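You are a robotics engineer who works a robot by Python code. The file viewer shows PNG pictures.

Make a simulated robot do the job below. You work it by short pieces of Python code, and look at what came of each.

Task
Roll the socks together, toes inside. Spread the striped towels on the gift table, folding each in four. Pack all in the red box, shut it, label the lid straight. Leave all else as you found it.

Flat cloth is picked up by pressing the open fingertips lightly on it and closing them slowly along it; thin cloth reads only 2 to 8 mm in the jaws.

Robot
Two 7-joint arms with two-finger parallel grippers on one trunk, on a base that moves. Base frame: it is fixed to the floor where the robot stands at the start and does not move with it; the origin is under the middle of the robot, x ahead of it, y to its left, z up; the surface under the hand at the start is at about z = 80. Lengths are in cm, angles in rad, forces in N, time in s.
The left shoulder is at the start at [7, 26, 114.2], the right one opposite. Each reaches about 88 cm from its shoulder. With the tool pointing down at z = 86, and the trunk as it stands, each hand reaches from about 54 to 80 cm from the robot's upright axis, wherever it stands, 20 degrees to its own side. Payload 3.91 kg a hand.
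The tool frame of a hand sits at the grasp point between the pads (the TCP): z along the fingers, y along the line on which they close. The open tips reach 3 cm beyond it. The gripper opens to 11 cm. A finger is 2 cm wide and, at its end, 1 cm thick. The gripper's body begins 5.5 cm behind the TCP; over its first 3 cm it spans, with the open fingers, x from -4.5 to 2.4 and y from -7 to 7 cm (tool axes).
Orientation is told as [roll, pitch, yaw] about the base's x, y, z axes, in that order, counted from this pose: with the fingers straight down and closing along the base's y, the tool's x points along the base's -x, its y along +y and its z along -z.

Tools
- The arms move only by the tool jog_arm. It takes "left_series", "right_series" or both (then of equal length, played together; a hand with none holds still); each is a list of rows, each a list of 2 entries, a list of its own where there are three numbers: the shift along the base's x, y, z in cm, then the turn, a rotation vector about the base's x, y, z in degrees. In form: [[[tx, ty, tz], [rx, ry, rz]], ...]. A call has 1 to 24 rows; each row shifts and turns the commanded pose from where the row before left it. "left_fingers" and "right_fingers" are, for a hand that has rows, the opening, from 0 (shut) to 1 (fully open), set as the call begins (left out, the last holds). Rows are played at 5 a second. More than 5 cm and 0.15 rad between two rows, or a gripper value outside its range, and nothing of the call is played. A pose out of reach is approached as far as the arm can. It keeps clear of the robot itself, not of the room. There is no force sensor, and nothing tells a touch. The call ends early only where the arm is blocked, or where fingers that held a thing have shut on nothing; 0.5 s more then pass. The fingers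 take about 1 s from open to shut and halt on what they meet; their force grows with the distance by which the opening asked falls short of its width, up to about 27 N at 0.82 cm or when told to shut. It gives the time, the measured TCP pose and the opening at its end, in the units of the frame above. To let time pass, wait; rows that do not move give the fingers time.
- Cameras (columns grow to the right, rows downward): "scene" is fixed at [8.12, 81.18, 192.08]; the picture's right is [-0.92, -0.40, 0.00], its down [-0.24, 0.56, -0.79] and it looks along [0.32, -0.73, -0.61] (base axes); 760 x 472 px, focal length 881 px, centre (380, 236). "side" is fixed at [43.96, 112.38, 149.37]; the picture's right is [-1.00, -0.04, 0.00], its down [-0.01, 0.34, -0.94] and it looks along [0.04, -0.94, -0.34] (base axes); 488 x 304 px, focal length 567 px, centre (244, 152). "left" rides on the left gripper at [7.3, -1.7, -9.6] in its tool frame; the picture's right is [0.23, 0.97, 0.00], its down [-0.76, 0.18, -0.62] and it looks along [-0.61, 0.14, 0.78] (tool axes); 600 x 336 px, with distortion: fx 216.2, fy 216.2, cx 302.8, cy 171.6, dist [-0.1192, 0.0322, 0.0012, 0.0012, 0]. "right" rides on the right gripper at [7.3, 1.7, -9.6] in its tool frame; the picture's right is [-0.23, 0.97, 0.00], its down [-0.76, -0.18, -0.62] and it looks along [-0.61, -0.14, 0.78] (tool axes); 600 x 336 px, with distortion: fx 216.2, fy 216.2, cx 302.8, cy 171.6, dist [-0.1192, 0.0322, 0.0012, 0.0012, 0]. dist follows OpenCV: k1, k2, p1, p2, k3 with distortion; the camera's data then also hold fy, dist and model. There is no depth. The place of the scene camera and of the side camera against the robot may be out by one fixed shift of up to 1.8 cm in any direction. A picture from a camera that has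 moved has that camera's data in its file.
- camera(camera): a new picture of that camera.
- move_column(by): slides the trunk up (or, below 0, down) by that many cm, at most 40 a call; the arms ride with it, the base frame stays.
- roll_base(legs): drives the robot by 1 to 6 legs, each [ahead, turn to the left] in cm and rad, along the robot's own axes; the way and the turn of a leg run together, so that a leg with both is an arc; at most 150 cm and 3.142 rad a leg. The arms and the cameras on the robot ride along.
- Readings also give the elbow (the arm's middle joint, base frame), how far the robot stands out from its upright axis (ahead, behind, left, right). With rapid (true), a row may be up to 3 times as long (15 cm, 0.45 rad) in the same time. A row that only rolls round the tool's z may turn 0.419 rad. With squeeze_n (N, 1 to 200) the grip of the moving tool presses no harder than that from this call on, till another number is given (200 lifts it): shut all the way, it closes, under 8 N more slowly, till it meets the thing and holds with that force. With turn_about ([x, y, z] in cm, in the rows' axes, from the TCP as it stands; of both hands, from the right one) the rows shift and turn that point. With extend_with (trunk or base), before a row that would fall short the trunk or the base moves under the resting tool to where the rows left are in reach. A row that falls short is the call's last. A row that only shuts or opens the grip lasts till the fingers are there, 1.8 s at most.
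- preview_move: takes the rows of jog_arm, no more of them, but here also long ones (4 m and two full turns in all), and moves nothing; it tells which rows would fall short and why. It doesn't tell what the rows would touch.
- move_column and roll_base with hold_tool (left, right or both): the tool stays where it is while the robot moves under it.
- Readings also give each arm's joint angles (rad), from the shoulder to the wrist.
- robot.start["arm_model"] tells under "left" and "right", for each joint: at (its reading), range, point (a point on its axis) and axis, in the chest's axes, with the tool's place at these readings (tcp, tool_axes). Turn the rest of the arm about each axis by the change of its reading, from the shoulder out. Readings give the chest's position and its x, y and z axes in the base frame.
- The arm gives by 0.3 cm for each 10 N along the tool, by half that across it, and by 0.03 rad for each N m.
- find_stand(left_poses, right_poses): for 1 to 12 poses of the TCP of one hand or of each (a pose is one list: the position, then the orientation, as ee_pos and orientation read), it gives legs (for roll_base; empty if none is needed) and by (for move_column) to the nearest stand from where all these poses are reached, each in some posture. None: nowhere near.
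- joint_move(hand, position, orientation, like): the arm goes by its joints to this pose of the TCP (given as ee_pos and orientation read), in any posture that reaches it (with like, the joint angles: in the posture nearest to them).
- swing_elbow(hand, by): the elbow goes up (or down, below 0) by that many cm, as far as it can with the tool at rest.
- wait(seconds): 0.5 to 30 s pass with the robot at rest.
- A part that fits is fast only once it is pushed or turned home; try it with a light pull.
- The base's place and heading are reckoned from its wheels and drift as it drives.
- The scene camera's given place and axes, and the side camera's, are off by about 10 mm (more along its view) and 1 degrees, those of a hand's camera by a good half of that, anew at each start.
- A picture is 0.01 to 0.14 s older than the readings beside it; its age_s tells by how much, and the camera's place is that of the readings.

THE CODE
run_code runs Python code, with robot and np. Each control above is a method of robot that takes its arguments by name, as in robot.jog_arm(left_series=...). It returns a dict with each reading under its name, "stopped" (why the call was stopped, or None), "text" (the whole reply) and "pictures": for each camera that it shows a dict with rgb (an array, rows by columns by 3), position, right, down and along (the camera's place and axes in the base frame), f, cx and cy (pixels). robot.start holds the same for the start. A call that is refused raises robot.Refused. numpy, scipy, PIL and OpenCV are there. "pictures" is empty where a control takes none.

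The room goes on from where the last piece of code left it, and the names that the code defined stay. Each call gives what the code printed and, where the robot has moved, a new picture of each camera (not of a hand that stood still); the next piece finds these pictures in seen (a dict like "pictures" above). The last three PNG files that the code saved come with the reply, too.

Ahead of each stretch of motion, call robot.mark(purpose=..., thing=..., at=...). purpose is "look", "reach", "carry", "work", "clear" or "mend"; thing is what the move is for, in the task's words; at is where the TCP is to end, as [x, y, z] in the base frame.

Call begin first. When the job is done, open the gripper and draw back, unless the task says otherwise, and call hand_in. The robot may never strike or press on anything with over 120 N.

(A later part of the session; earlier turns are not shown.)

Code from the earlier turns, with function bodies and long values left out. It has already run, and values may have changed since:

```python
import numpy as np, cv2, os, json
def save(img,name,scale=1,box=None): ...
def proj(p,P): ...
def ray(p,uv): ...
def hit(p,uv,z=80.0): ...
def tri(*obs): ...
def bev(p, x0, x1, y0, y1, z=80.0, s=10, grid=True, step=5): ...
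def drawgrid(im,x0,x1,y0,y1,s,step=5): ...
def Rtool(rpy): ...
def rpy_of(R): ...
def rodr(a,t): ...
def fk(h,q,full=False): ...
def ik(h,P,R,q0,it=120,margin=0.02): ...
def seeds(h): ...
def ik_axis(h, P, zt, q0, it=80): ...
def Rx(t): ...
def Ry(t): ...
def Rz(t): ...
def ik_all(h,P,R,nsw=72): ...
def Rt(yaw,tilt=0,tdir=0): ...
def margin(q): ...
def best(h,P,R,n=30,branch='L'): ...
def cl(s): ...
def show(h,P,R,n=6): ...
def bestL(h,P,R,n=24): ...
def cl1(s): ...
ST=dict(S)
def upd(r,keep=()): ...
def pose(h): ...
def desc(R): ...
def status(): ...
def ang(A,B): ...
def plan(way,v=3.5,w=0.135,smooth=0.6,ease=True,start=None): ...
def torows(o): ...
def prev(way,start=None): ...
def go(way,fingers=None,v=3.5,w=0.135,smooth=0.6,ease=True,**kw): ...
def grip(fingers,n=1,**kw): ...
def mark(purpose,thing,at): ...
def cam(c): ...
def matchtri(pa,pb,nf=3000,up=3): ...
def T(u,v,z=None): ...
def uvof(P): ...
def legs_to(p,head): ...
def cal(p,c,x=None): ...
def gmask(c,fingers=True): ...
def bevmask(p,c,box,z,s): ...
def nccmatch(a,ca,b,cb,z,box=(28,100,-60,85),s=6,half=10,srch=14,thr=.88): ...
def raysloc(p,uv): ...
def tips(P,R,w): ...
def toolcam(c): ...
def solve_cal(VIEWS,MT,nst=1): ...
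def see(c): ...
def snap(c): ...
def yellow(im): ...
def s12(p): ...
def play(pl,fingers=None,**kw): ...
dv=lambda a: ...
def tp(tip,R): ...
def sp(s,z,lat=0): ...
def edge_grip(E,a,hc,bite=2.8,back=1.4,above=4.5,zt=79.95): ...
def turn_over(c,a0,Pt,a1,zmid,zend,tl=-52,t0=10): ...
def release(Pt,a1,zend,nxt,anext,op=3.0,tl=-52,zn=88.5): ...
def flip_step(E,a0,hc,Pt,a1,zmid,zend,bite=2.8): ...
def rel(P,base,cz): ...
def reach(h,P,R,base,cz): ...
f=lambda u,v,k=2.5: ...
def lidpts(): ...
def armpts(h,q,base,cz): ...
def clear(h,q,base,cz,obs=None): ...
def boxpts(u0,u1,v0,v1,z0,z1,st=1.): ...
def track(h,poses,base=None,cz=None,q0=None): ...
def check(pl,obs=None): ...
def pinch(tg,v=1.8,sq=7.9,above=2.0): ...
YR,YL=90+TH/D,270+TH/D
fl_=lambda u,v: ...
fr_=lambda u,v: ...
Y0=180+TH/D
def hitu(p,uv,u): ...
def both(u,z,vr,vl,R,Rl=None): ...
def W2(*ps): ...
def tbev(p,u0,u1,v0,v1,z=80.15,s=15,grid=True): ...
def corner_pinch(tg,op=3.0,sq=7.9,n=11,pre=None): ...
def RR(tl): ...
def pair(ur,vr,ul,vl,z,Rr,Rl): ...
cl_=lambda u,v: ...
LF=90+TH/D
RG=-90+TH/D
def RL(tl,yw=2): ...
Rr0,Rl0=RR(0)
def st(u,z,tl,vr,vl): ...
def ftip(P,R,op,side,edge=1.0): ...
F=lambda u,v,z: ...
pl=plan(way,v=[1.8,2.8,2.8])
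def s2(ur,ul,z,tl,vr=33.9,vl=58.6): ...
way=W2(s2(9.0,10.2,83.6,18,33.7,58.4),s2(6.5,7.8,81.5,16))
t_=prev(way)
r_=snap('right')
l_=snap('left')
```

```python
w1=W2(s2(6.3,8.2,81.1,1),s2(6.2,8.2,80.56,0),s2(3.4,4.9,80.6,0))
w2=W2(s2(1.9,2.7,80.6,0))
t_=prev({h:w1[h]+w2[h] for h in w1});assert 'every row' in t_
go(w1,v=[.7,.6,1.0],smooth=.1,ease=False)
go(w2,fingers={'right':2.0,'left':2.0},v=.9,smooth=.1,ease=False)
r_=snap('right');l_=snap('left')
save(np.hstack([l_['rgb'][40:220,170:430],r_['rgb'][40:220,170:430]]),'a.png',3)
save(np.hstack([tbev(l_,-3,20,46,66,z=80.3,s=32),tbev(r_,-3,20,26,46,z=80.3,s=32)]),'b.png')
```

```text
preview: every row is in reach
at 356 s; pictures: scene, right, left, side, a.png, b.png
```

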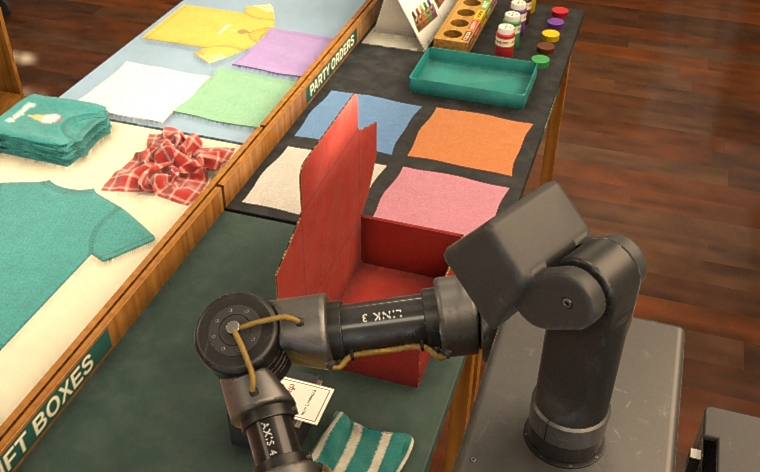

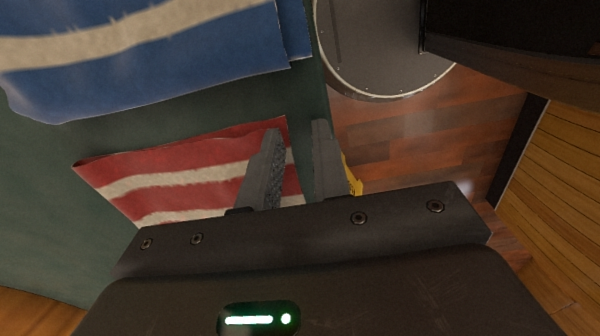

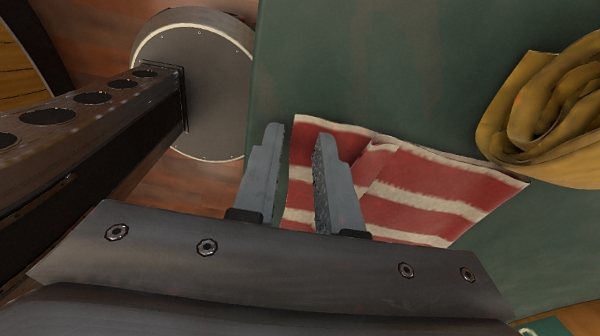

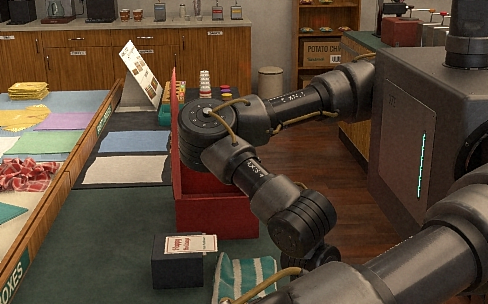

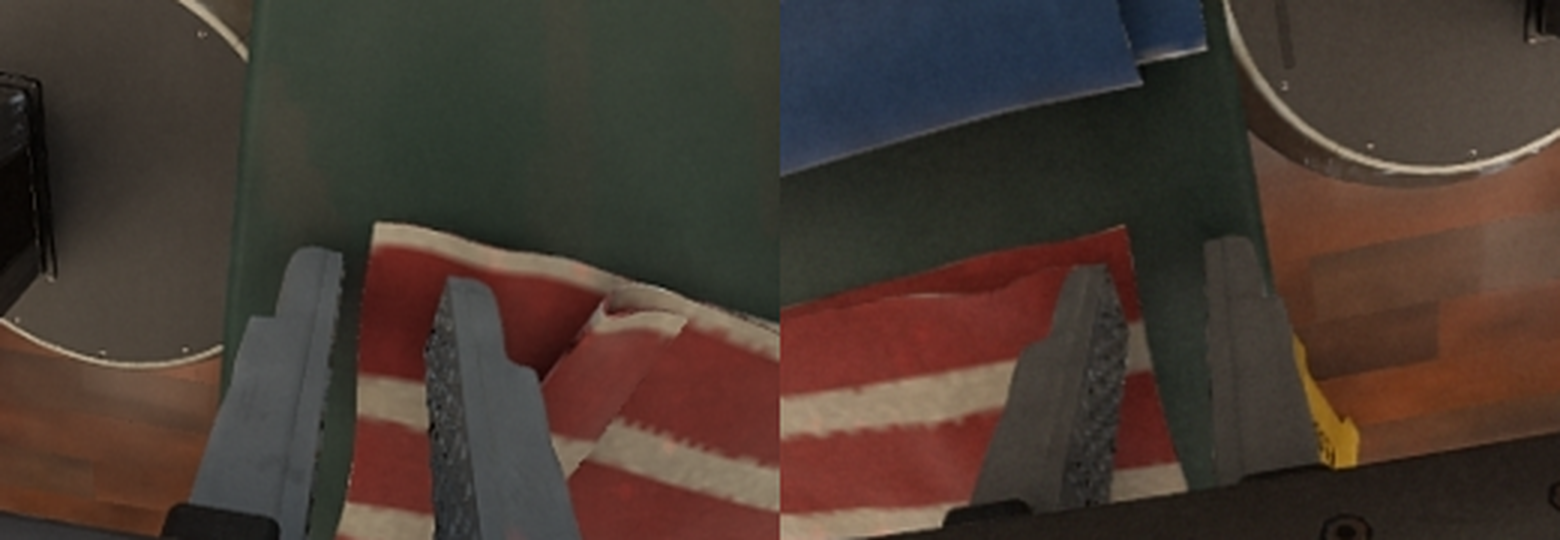

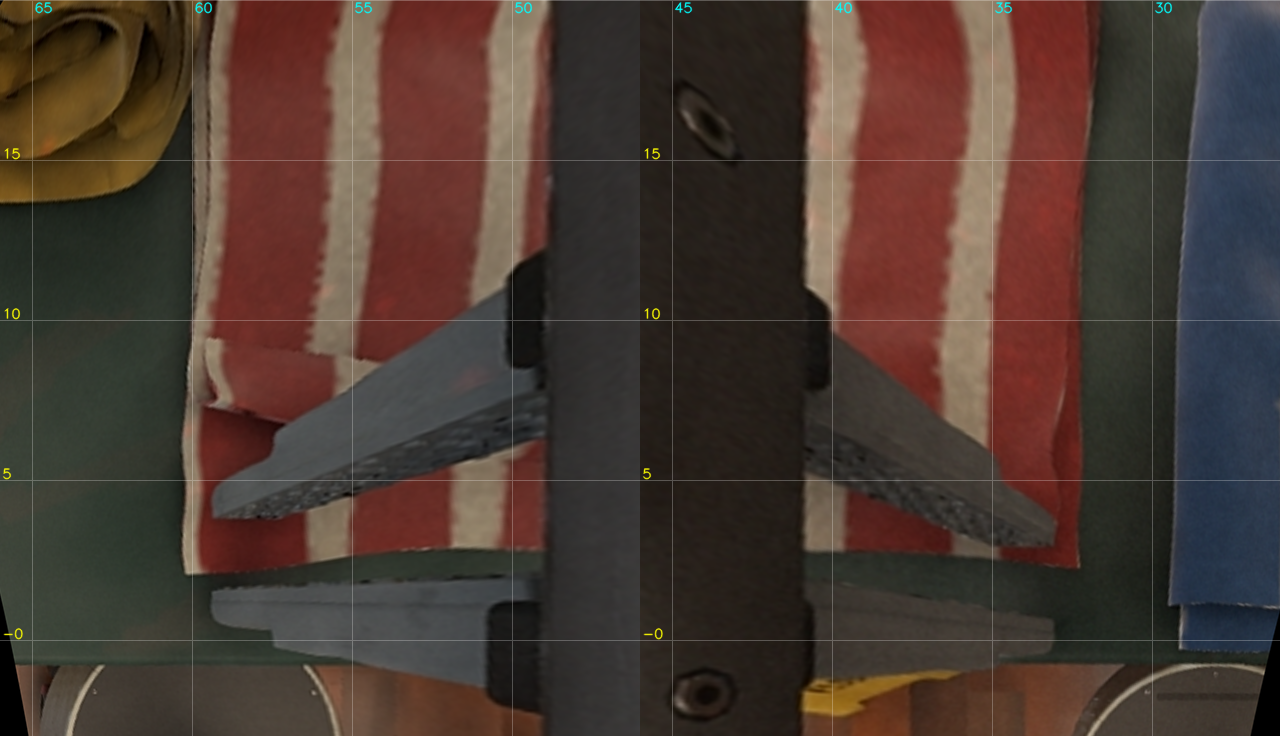

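```python
mark('mend','red striped towel',T(3.5,58.5,83.6))
way={'left':[tp(T(3.2,58.4,82.5),Rl0),tp(T(9.5,54,85),Rl0)]}
t_=prev(way);assert 'every row' in t_
go(way,v=[1.8,2.5],fingers={'left':0},squeeze_n=20)
r_=snap('right');l_=snap('left')
save(l_['rgb'],'l.png',4,box=(130,20,480,230))
save(tbev(l_,-3,20,34,64,z=80.3,s=40),'b.png');print(uvof(l_['position']))
```

```text
preview: every row is in reach
[ 8.09852128 60.80585716 97.0120296 ]
at 358 s; pictures: scene, left, side, l.png, b.png
```

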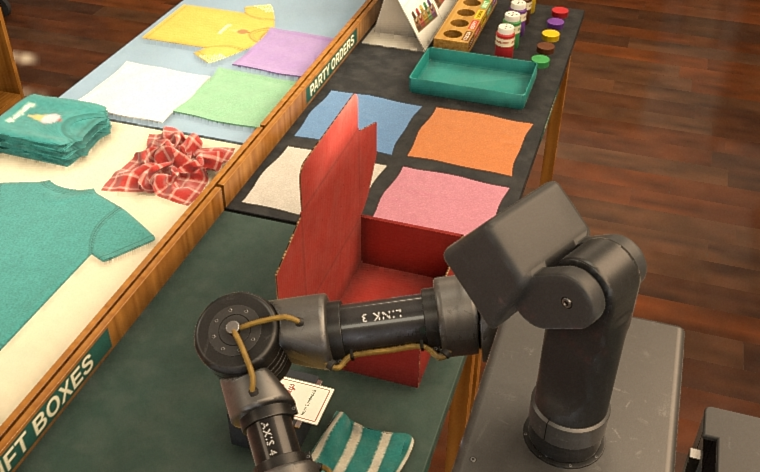

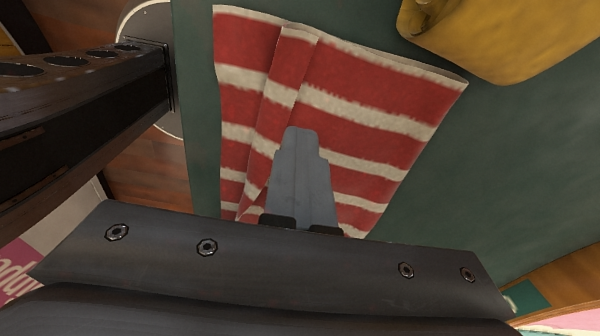

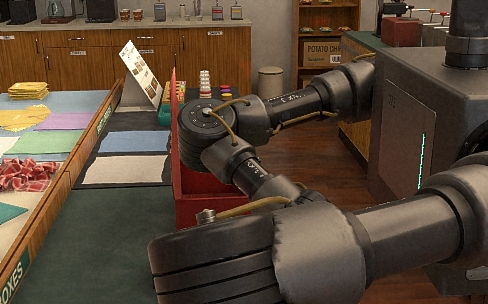

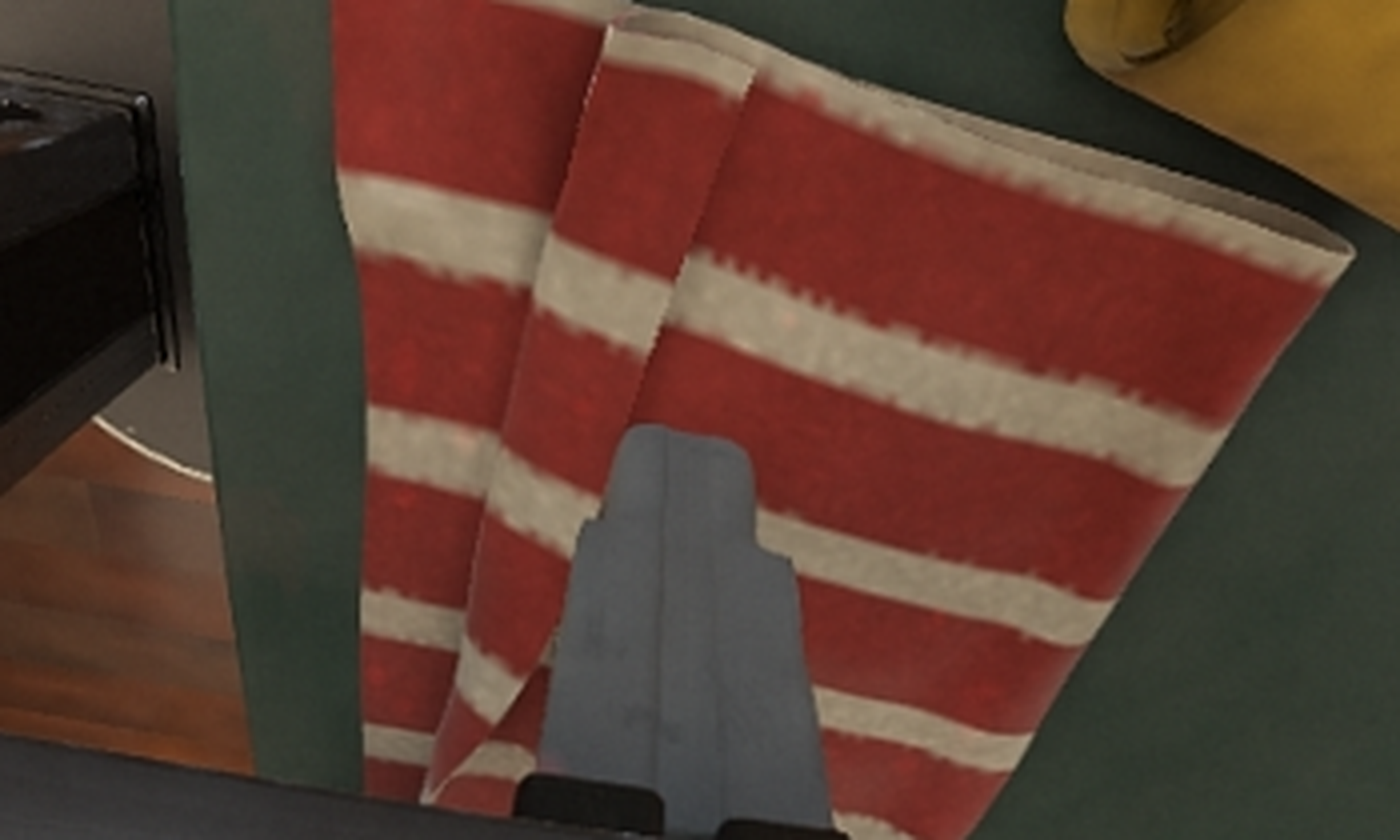

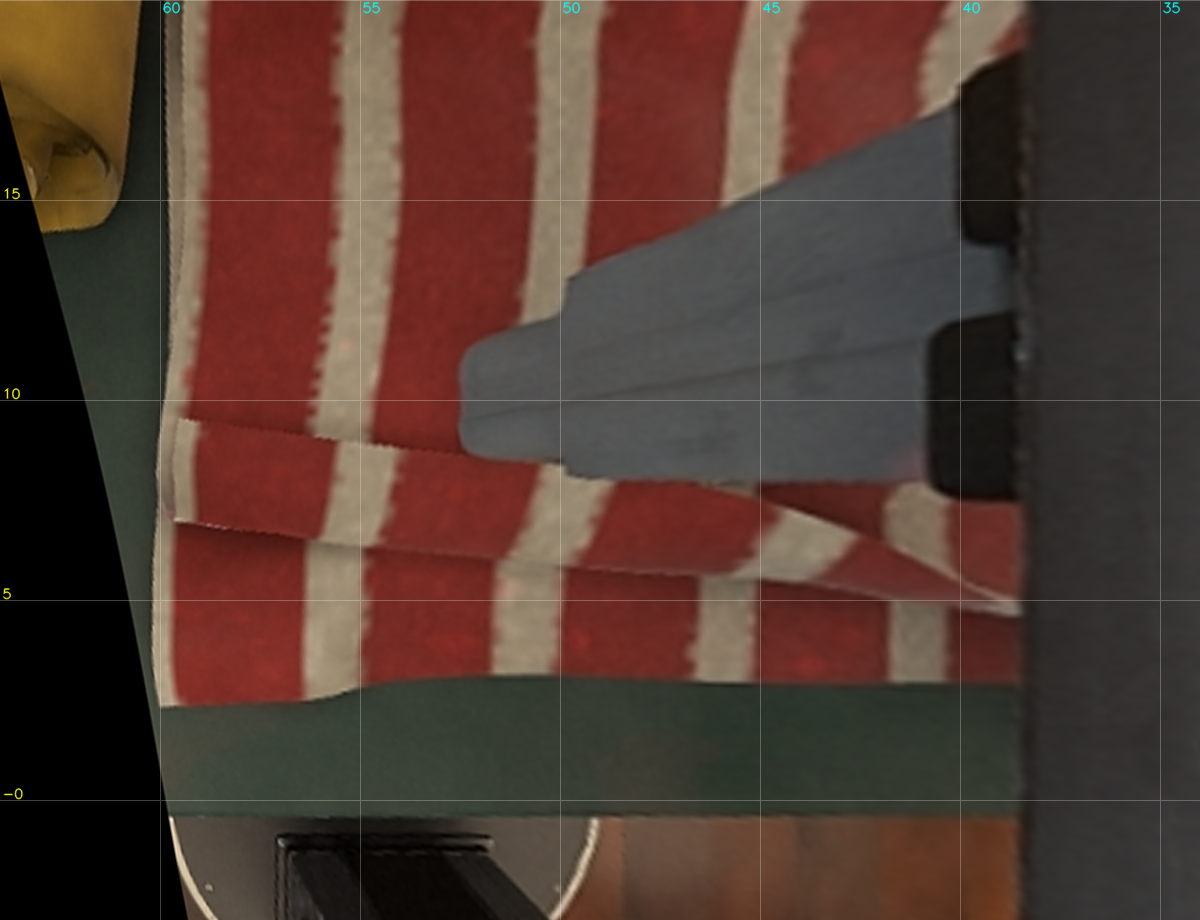

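```python
Ls=lambda u,v,z:tp(T(u,v,z),Rl0)
go({'right':[tp(T(2.6,33.5,82.6),Rr0),tp(T(10,27,88),Rt(YR+25)),tp(T(14,22,92),Rt(YR+45))],'left':[Ls(9.7,53,84.7),Ls(10,48,82.5),Ls(9.8,46.6,80.65)]},v=[2,3.5,2.5],w=.148,smooth=.4)
way={'left':[Ls(6.0,47.3,80.62),Ls(6.1,51,80.62),Ls(6.5,55,80.62),Ls(6.7,58.6,80.62),Ls(3.4,58.9,80.62),Ls(4.0,58.7,83),Ls(10,57,89)]}
t_=prev(way);assert 'every row' in t_
go(way,v=[1.2,1.3,1.3,1.3,1.2,2,3],smooth=.3)
l_=snap('left')
save(l_['rgb'],'l.png',4,box=(130,20,480,230))
save(tbev(l_,-3,26,28,64,z=80.3,s=32),'b.png');print(uvof(l_['position']))
```

```text
preview: every row is in reach
[  8.59471093  63.81026774 101.02258391]
at 365 s; pictures: scene, right, left, side, l.png, b.png
```

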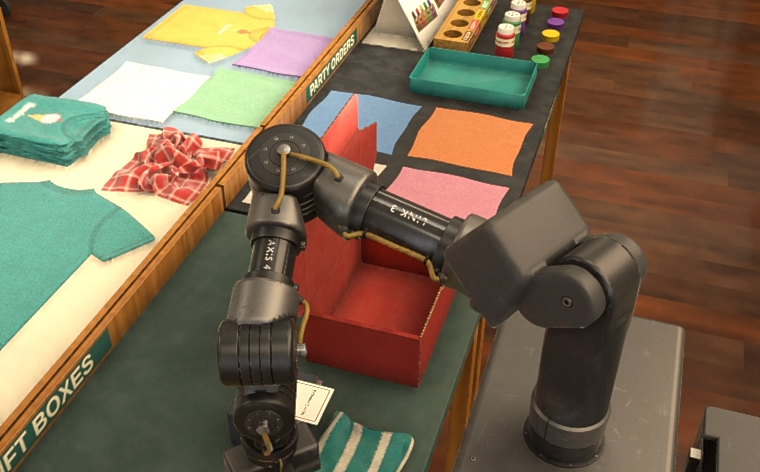

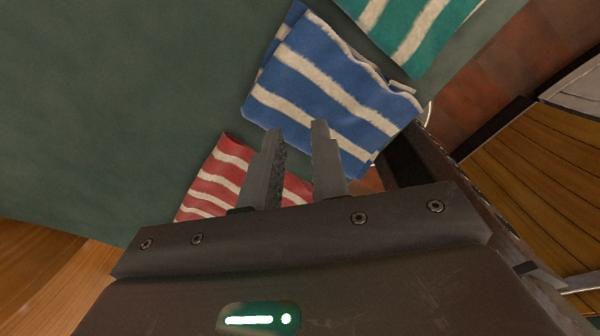

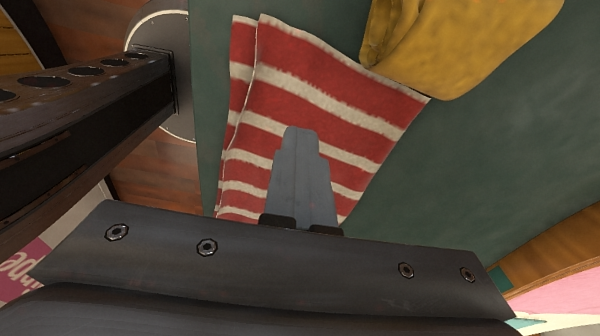

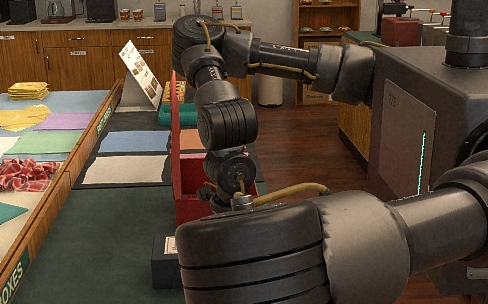

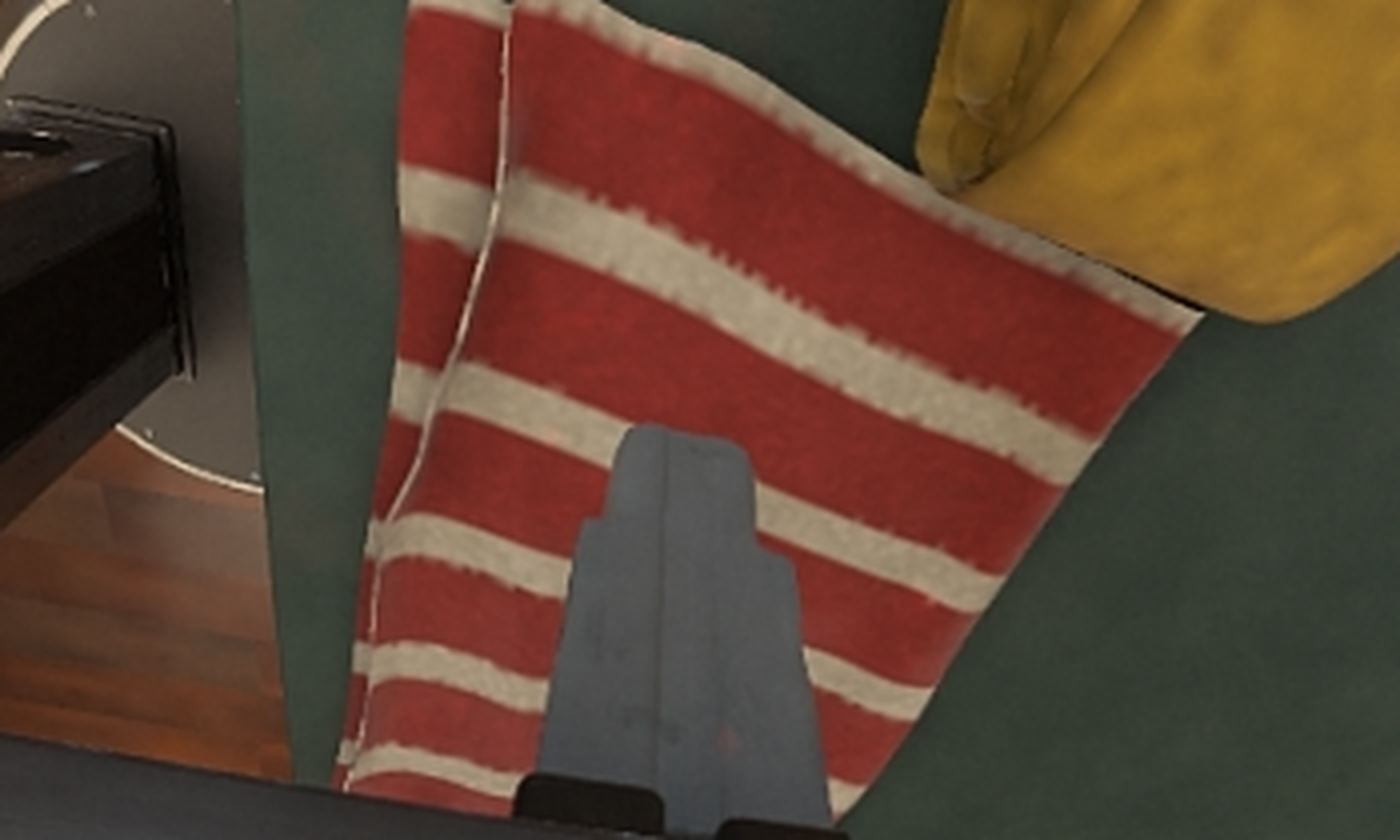

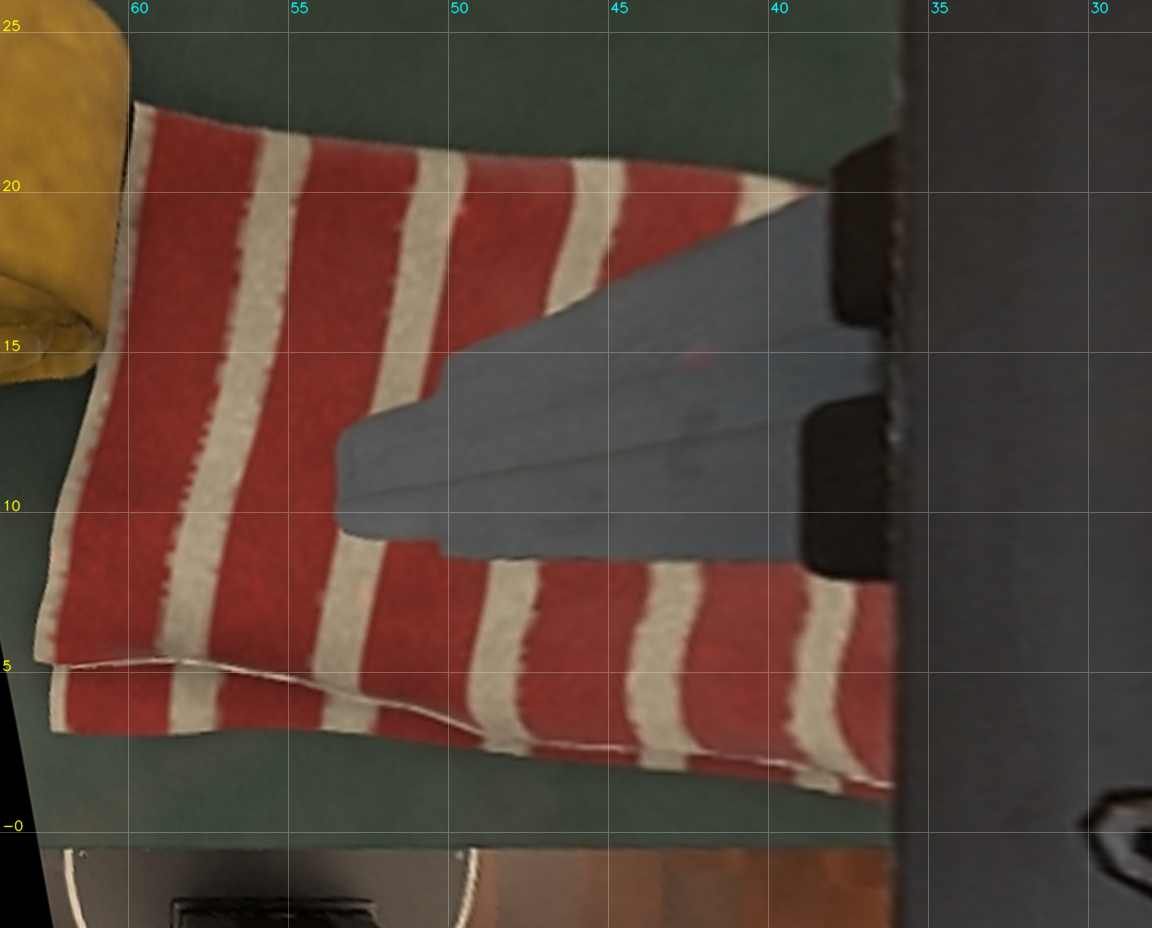

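```python
mark('reach','red striped towel',T(11.2,60.8,83))
way={'left':[tp(T(11.6,59.5,87),Rt(Y0-8))]}
t_=prev(way);assert 'every row' in t_
go(way,fingers={'left':4.0},w=.3,rapid=True) if False else go(way,fingers={'left':4.0},w=.148)
l_=snap('left');r_=snap('right')
save(np.hstack([tbev(l_,-3,26,28,68,z=80.3,s=22),tbev(r_,-3,26,20,48,z=80.3,s=22)]),'b.png');save(l_['rgb'],'l.png',2.5)
```

```text
preview: every row is in reach
at 368 s; pictures: scene, left, side, b.png, l.png
```

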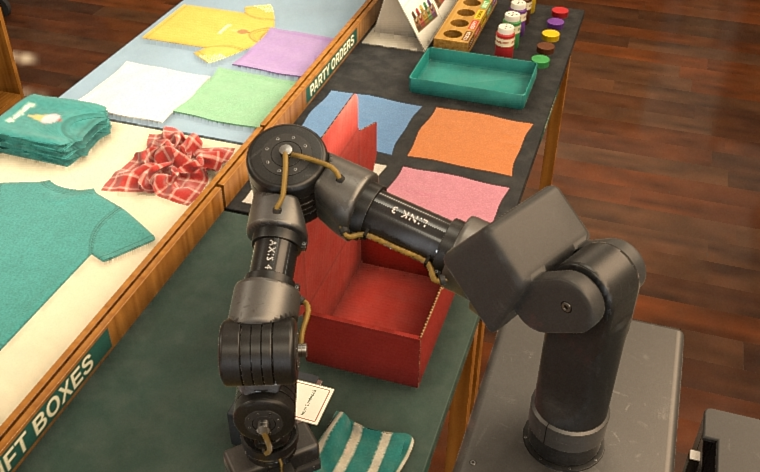

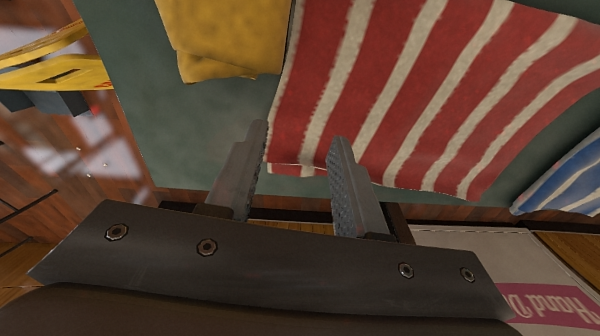

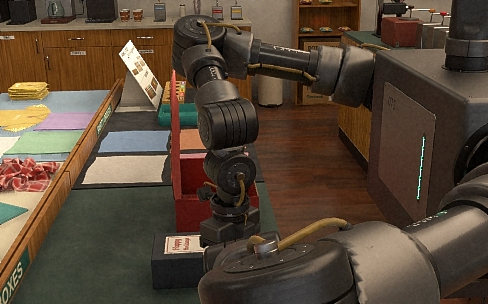

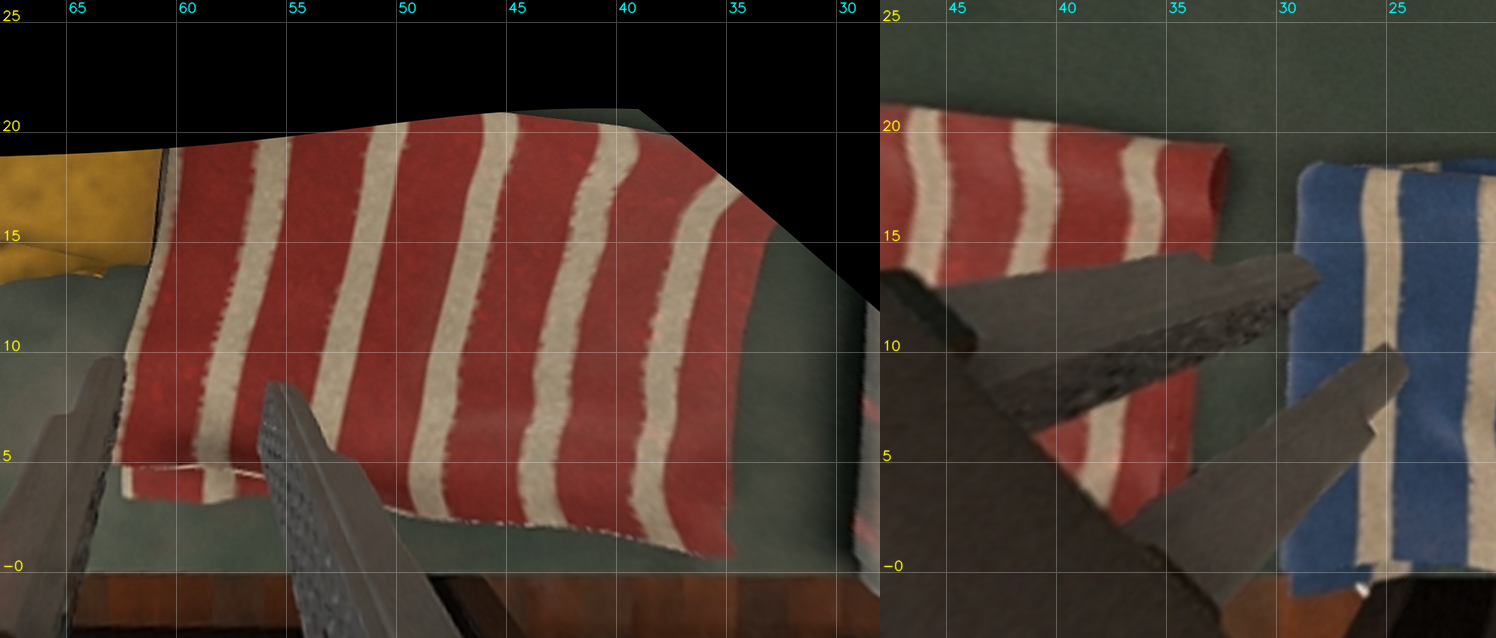

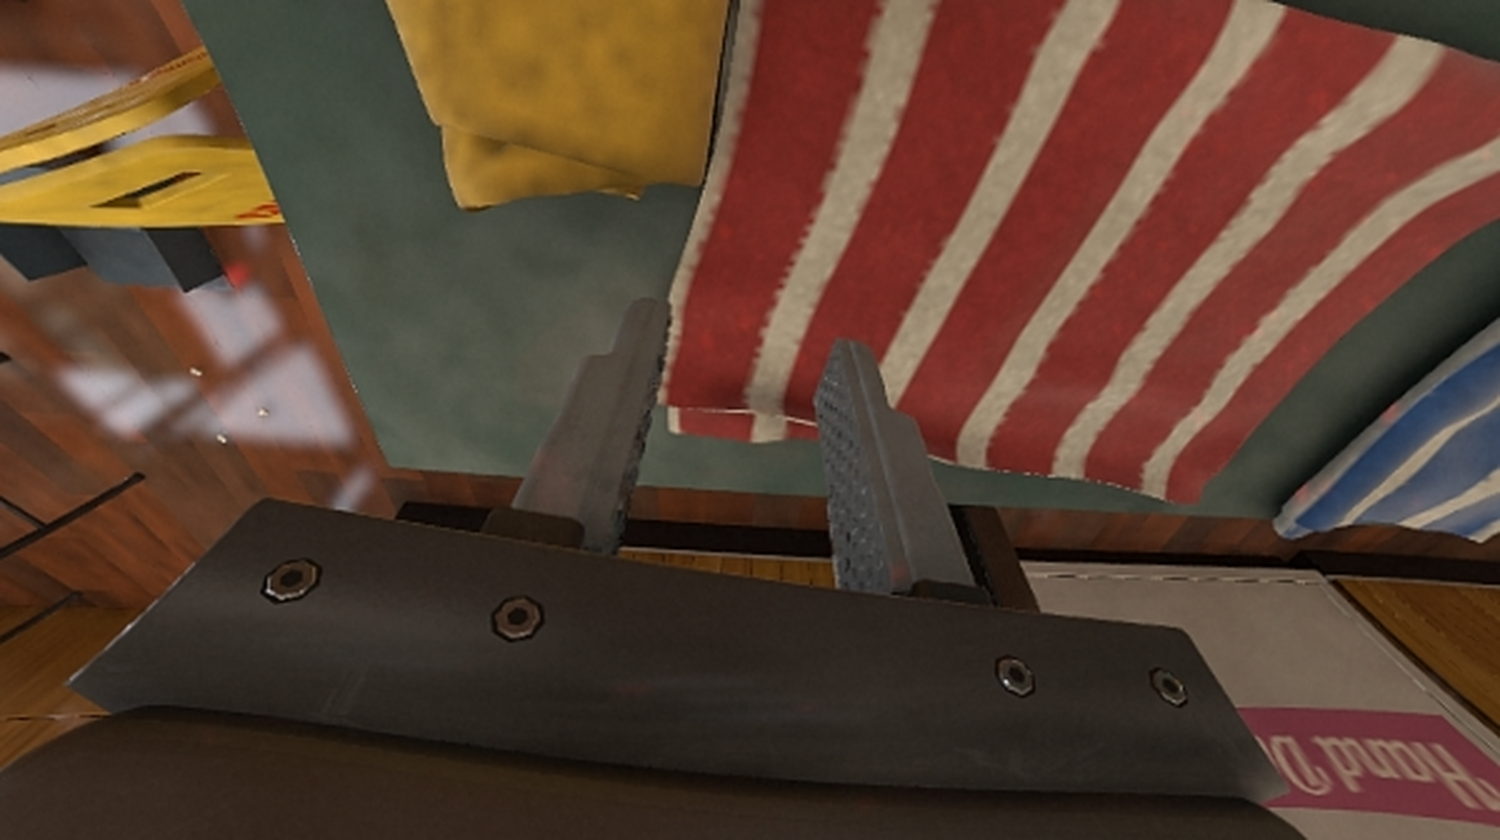

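```python
Re=Rt(Y0-9,3.5,RG-9)
sh=(-2.0*dv(LF-9)).tolist()
corner_pinch({'left':(T(11.35,60.75),Re,80.02,sh)},op=4.0,n=15)
status();l_=snap('left');save(l_['rgb'],'l.png',2.5)
```

```text
press {'left': [-0.02, -0.19, 0.16]}
grip {'left': 0.99} press {'left': [-0.06, -0.07, 0.15]} dt 3.400000000000034
t 372.3 stopped None base [8.76, 29.92, 0.11] chest [8.69, 29.99, 124.18]
  left [42.0, 59.72, 83.16] yaw/tilt/dir [177.0, 3.7, -89.0] grip 0.99 q [1.48, 0.72, -2.09, 2.2, -1.05, -0.38, -0.35]
  right [48.75, 23.19, 95.01] yaw/tilt/dir [141.1, 0.2, -39.0] grip 1.97 q [1.79, 0.23, -1.98, 2.2, -1.15, -0.03, 1.14]
at 372 s; pictures: scene, left, side, a.png, l.png
```

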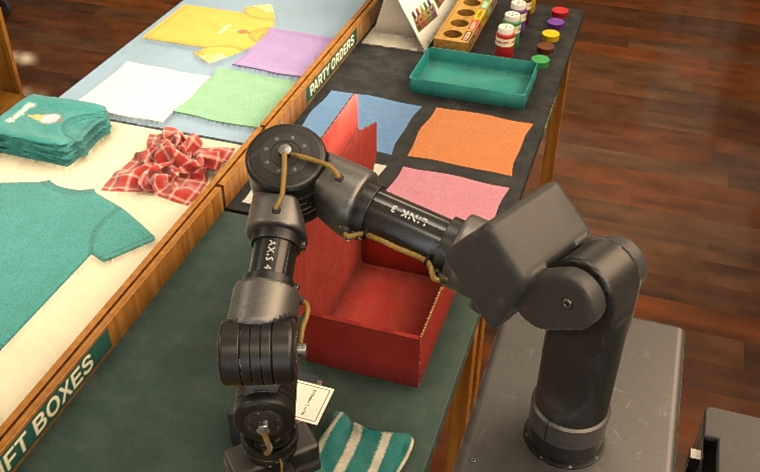

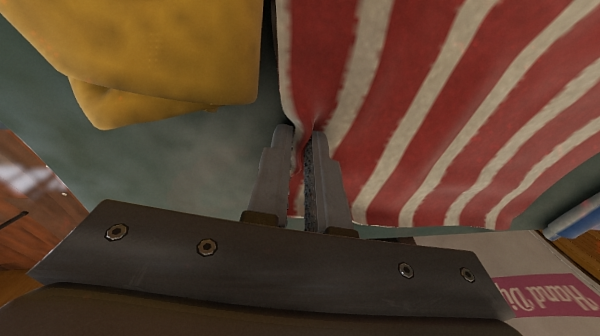

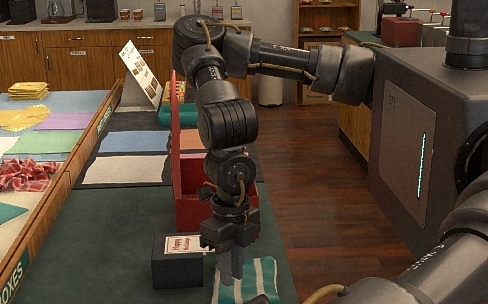

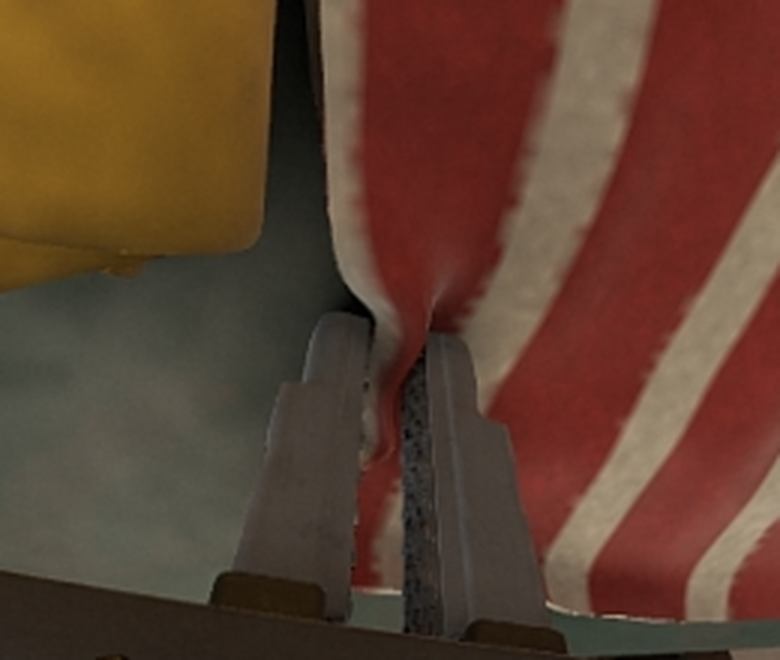

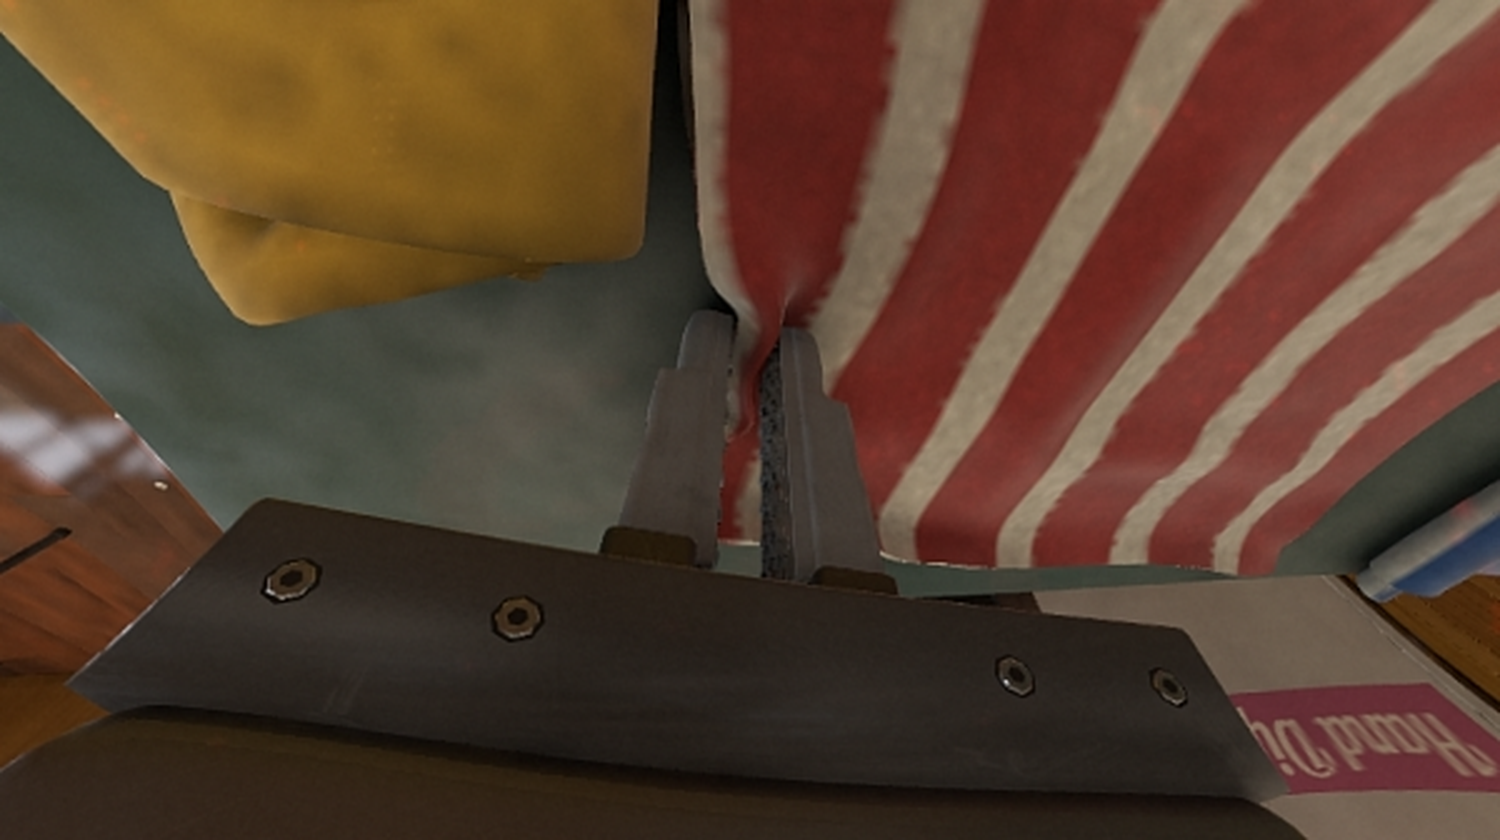

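```python
grip({'left':0},squeeze_n=20);print(ST['left_grip_width'])
mark('work','red striped towel',T(9.3,35.7,84.4))
RLr=lambda tl:Rt(Y0-7,tl,LF-7)
way={'left':[tp(T(11.0,57.3,82.6),RLr(2)),tp(T(10.2,47.9,90.6),RLr(13)),tp(T(9.7,39.7,84.6),RLr(20)),tp(T(9.5,36.8,81.7),RLr(20))],
     'right':[tp(T(15,20,92.5),Rt(YR+38)),tp(T(18,12,95),Rt(YR)),tp(T(18,12,95),Rt(YR)),tp(T(18,12,95),Rt(YR))]}
pl=plan(way,v=[1.6,2.3,2.3,1.6]);check(pl);t_=prev(way)
assert 'every row' in t_ and ST['left_grip_width']>0.27
play(pl,{'left':0},squeeze_n=24)
status()
r_=snap('right');l_=snap('left');save(l_['rgb'],'l.png',2.5);save(r_['rgb'],'r.png',2.5)
```

```text
0.35
left rows 16 hand clearance 22.9 arm axis clearance 29.8 ik ok True
right rows 16 hand clearance 10.7 arm axis clearance 18.5 ik ok True
preview: every row is in reach
t 376.7 stopped None base [8.76, 29.92, 0.11] chest [8.72, 29.95, 124.2]
  left [42.73, 36.39, 84.49] yaw/tilt/dir [179.2, 19.9, 90.0] grip 0.32 q [1.59, -0.34, -2.18, 1.81, -1.28, 0.03, 0.43]
  right [53.81, 13.65, 98.03] yaw/tilt/dir [95.9, 0.2, 141.0] grip 1.97 q [1.87, 0.54, -2.0, 2.18, -1.2, 0.06, 1.61]
at 377 s; pictures: scene, right, left, side, l.png, r.png
```

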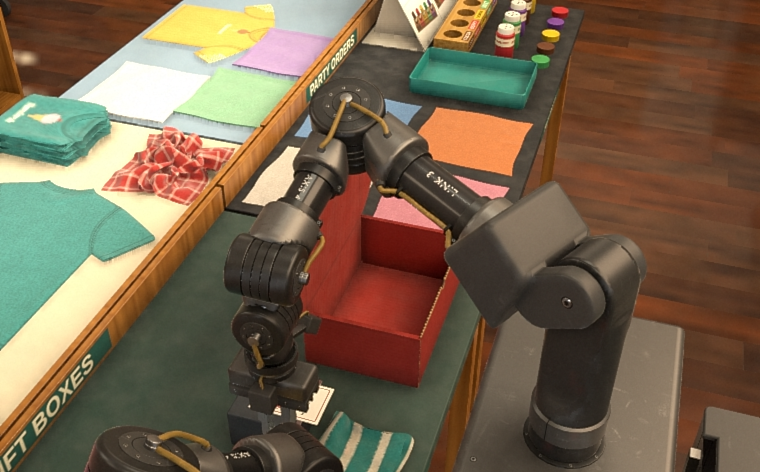

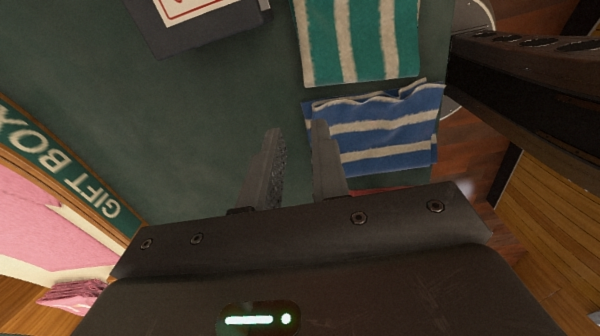

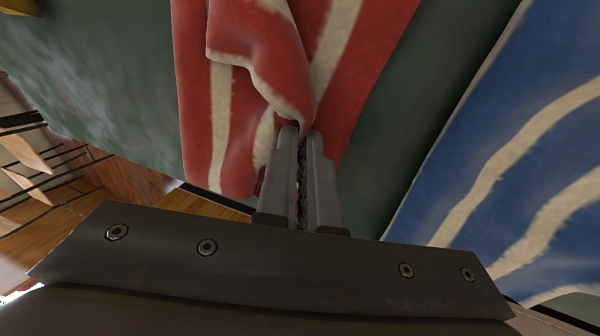

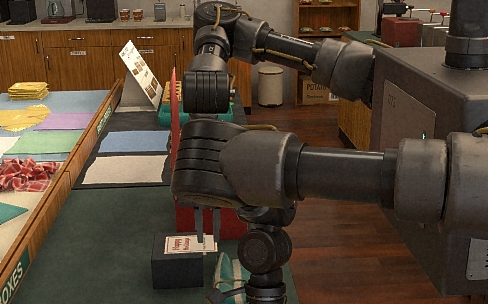

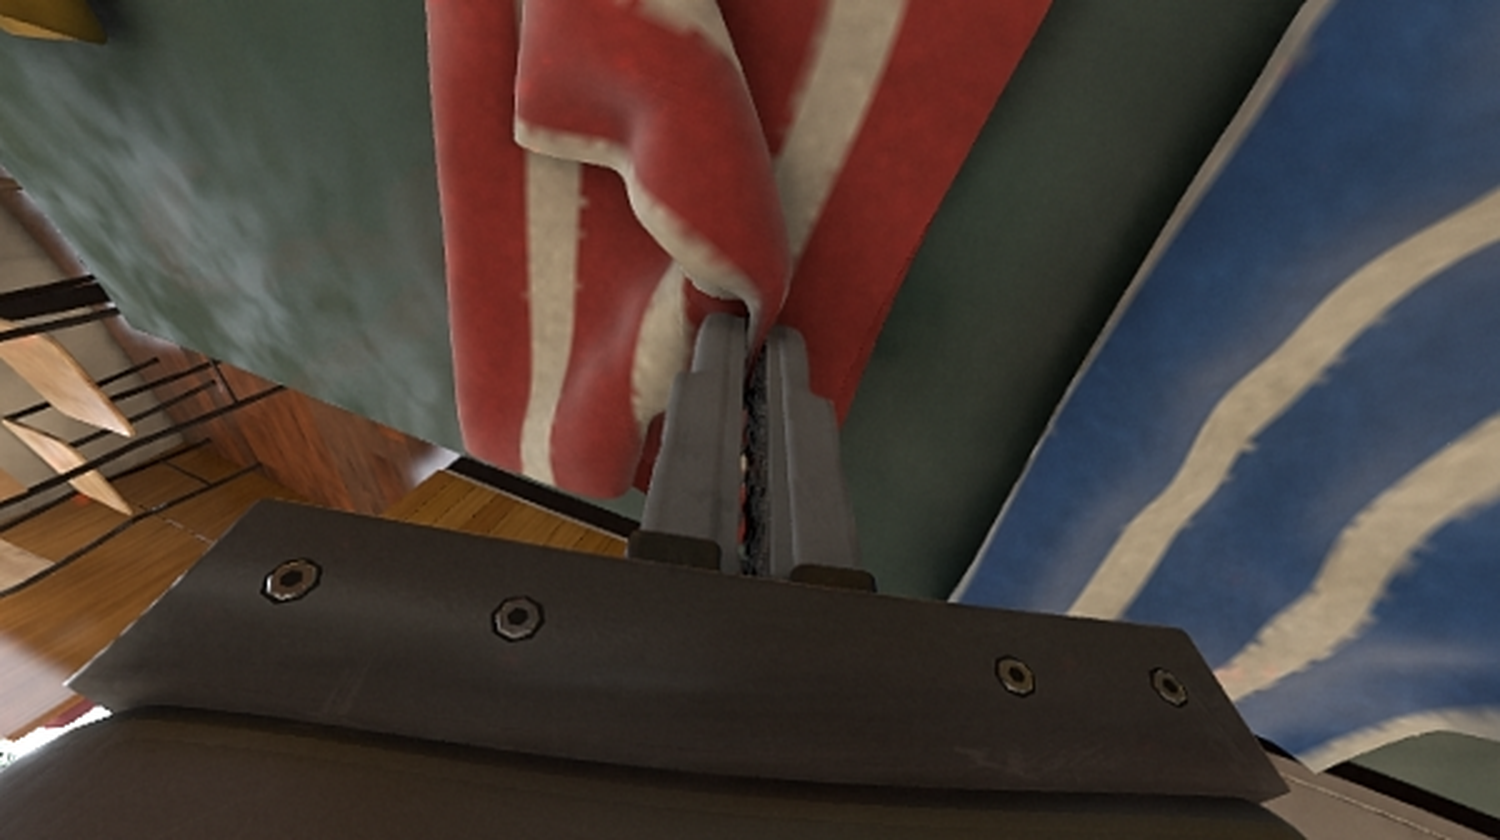

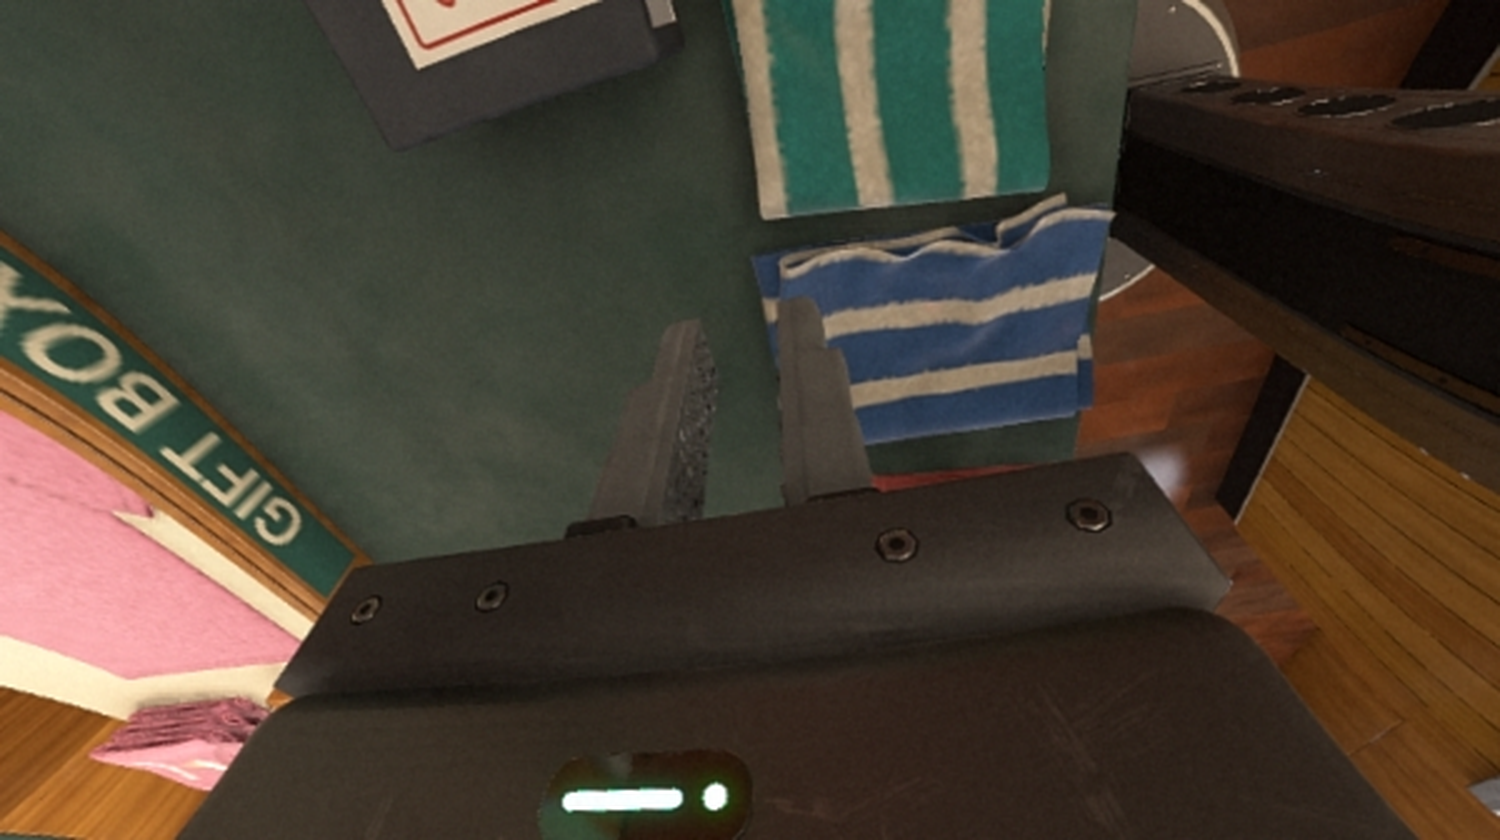

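```python
save(tbev(l_,-6,22,28,54,z=80.6,s=36),'b.png');save(l_['rgb'],'l.png',8,box=(165,90,350,225));print(uvof(l_['position']))
```

```text
[15.96062577 33.05062934 93.36479628]
at 377 s; pictures: b.png, l.png
```

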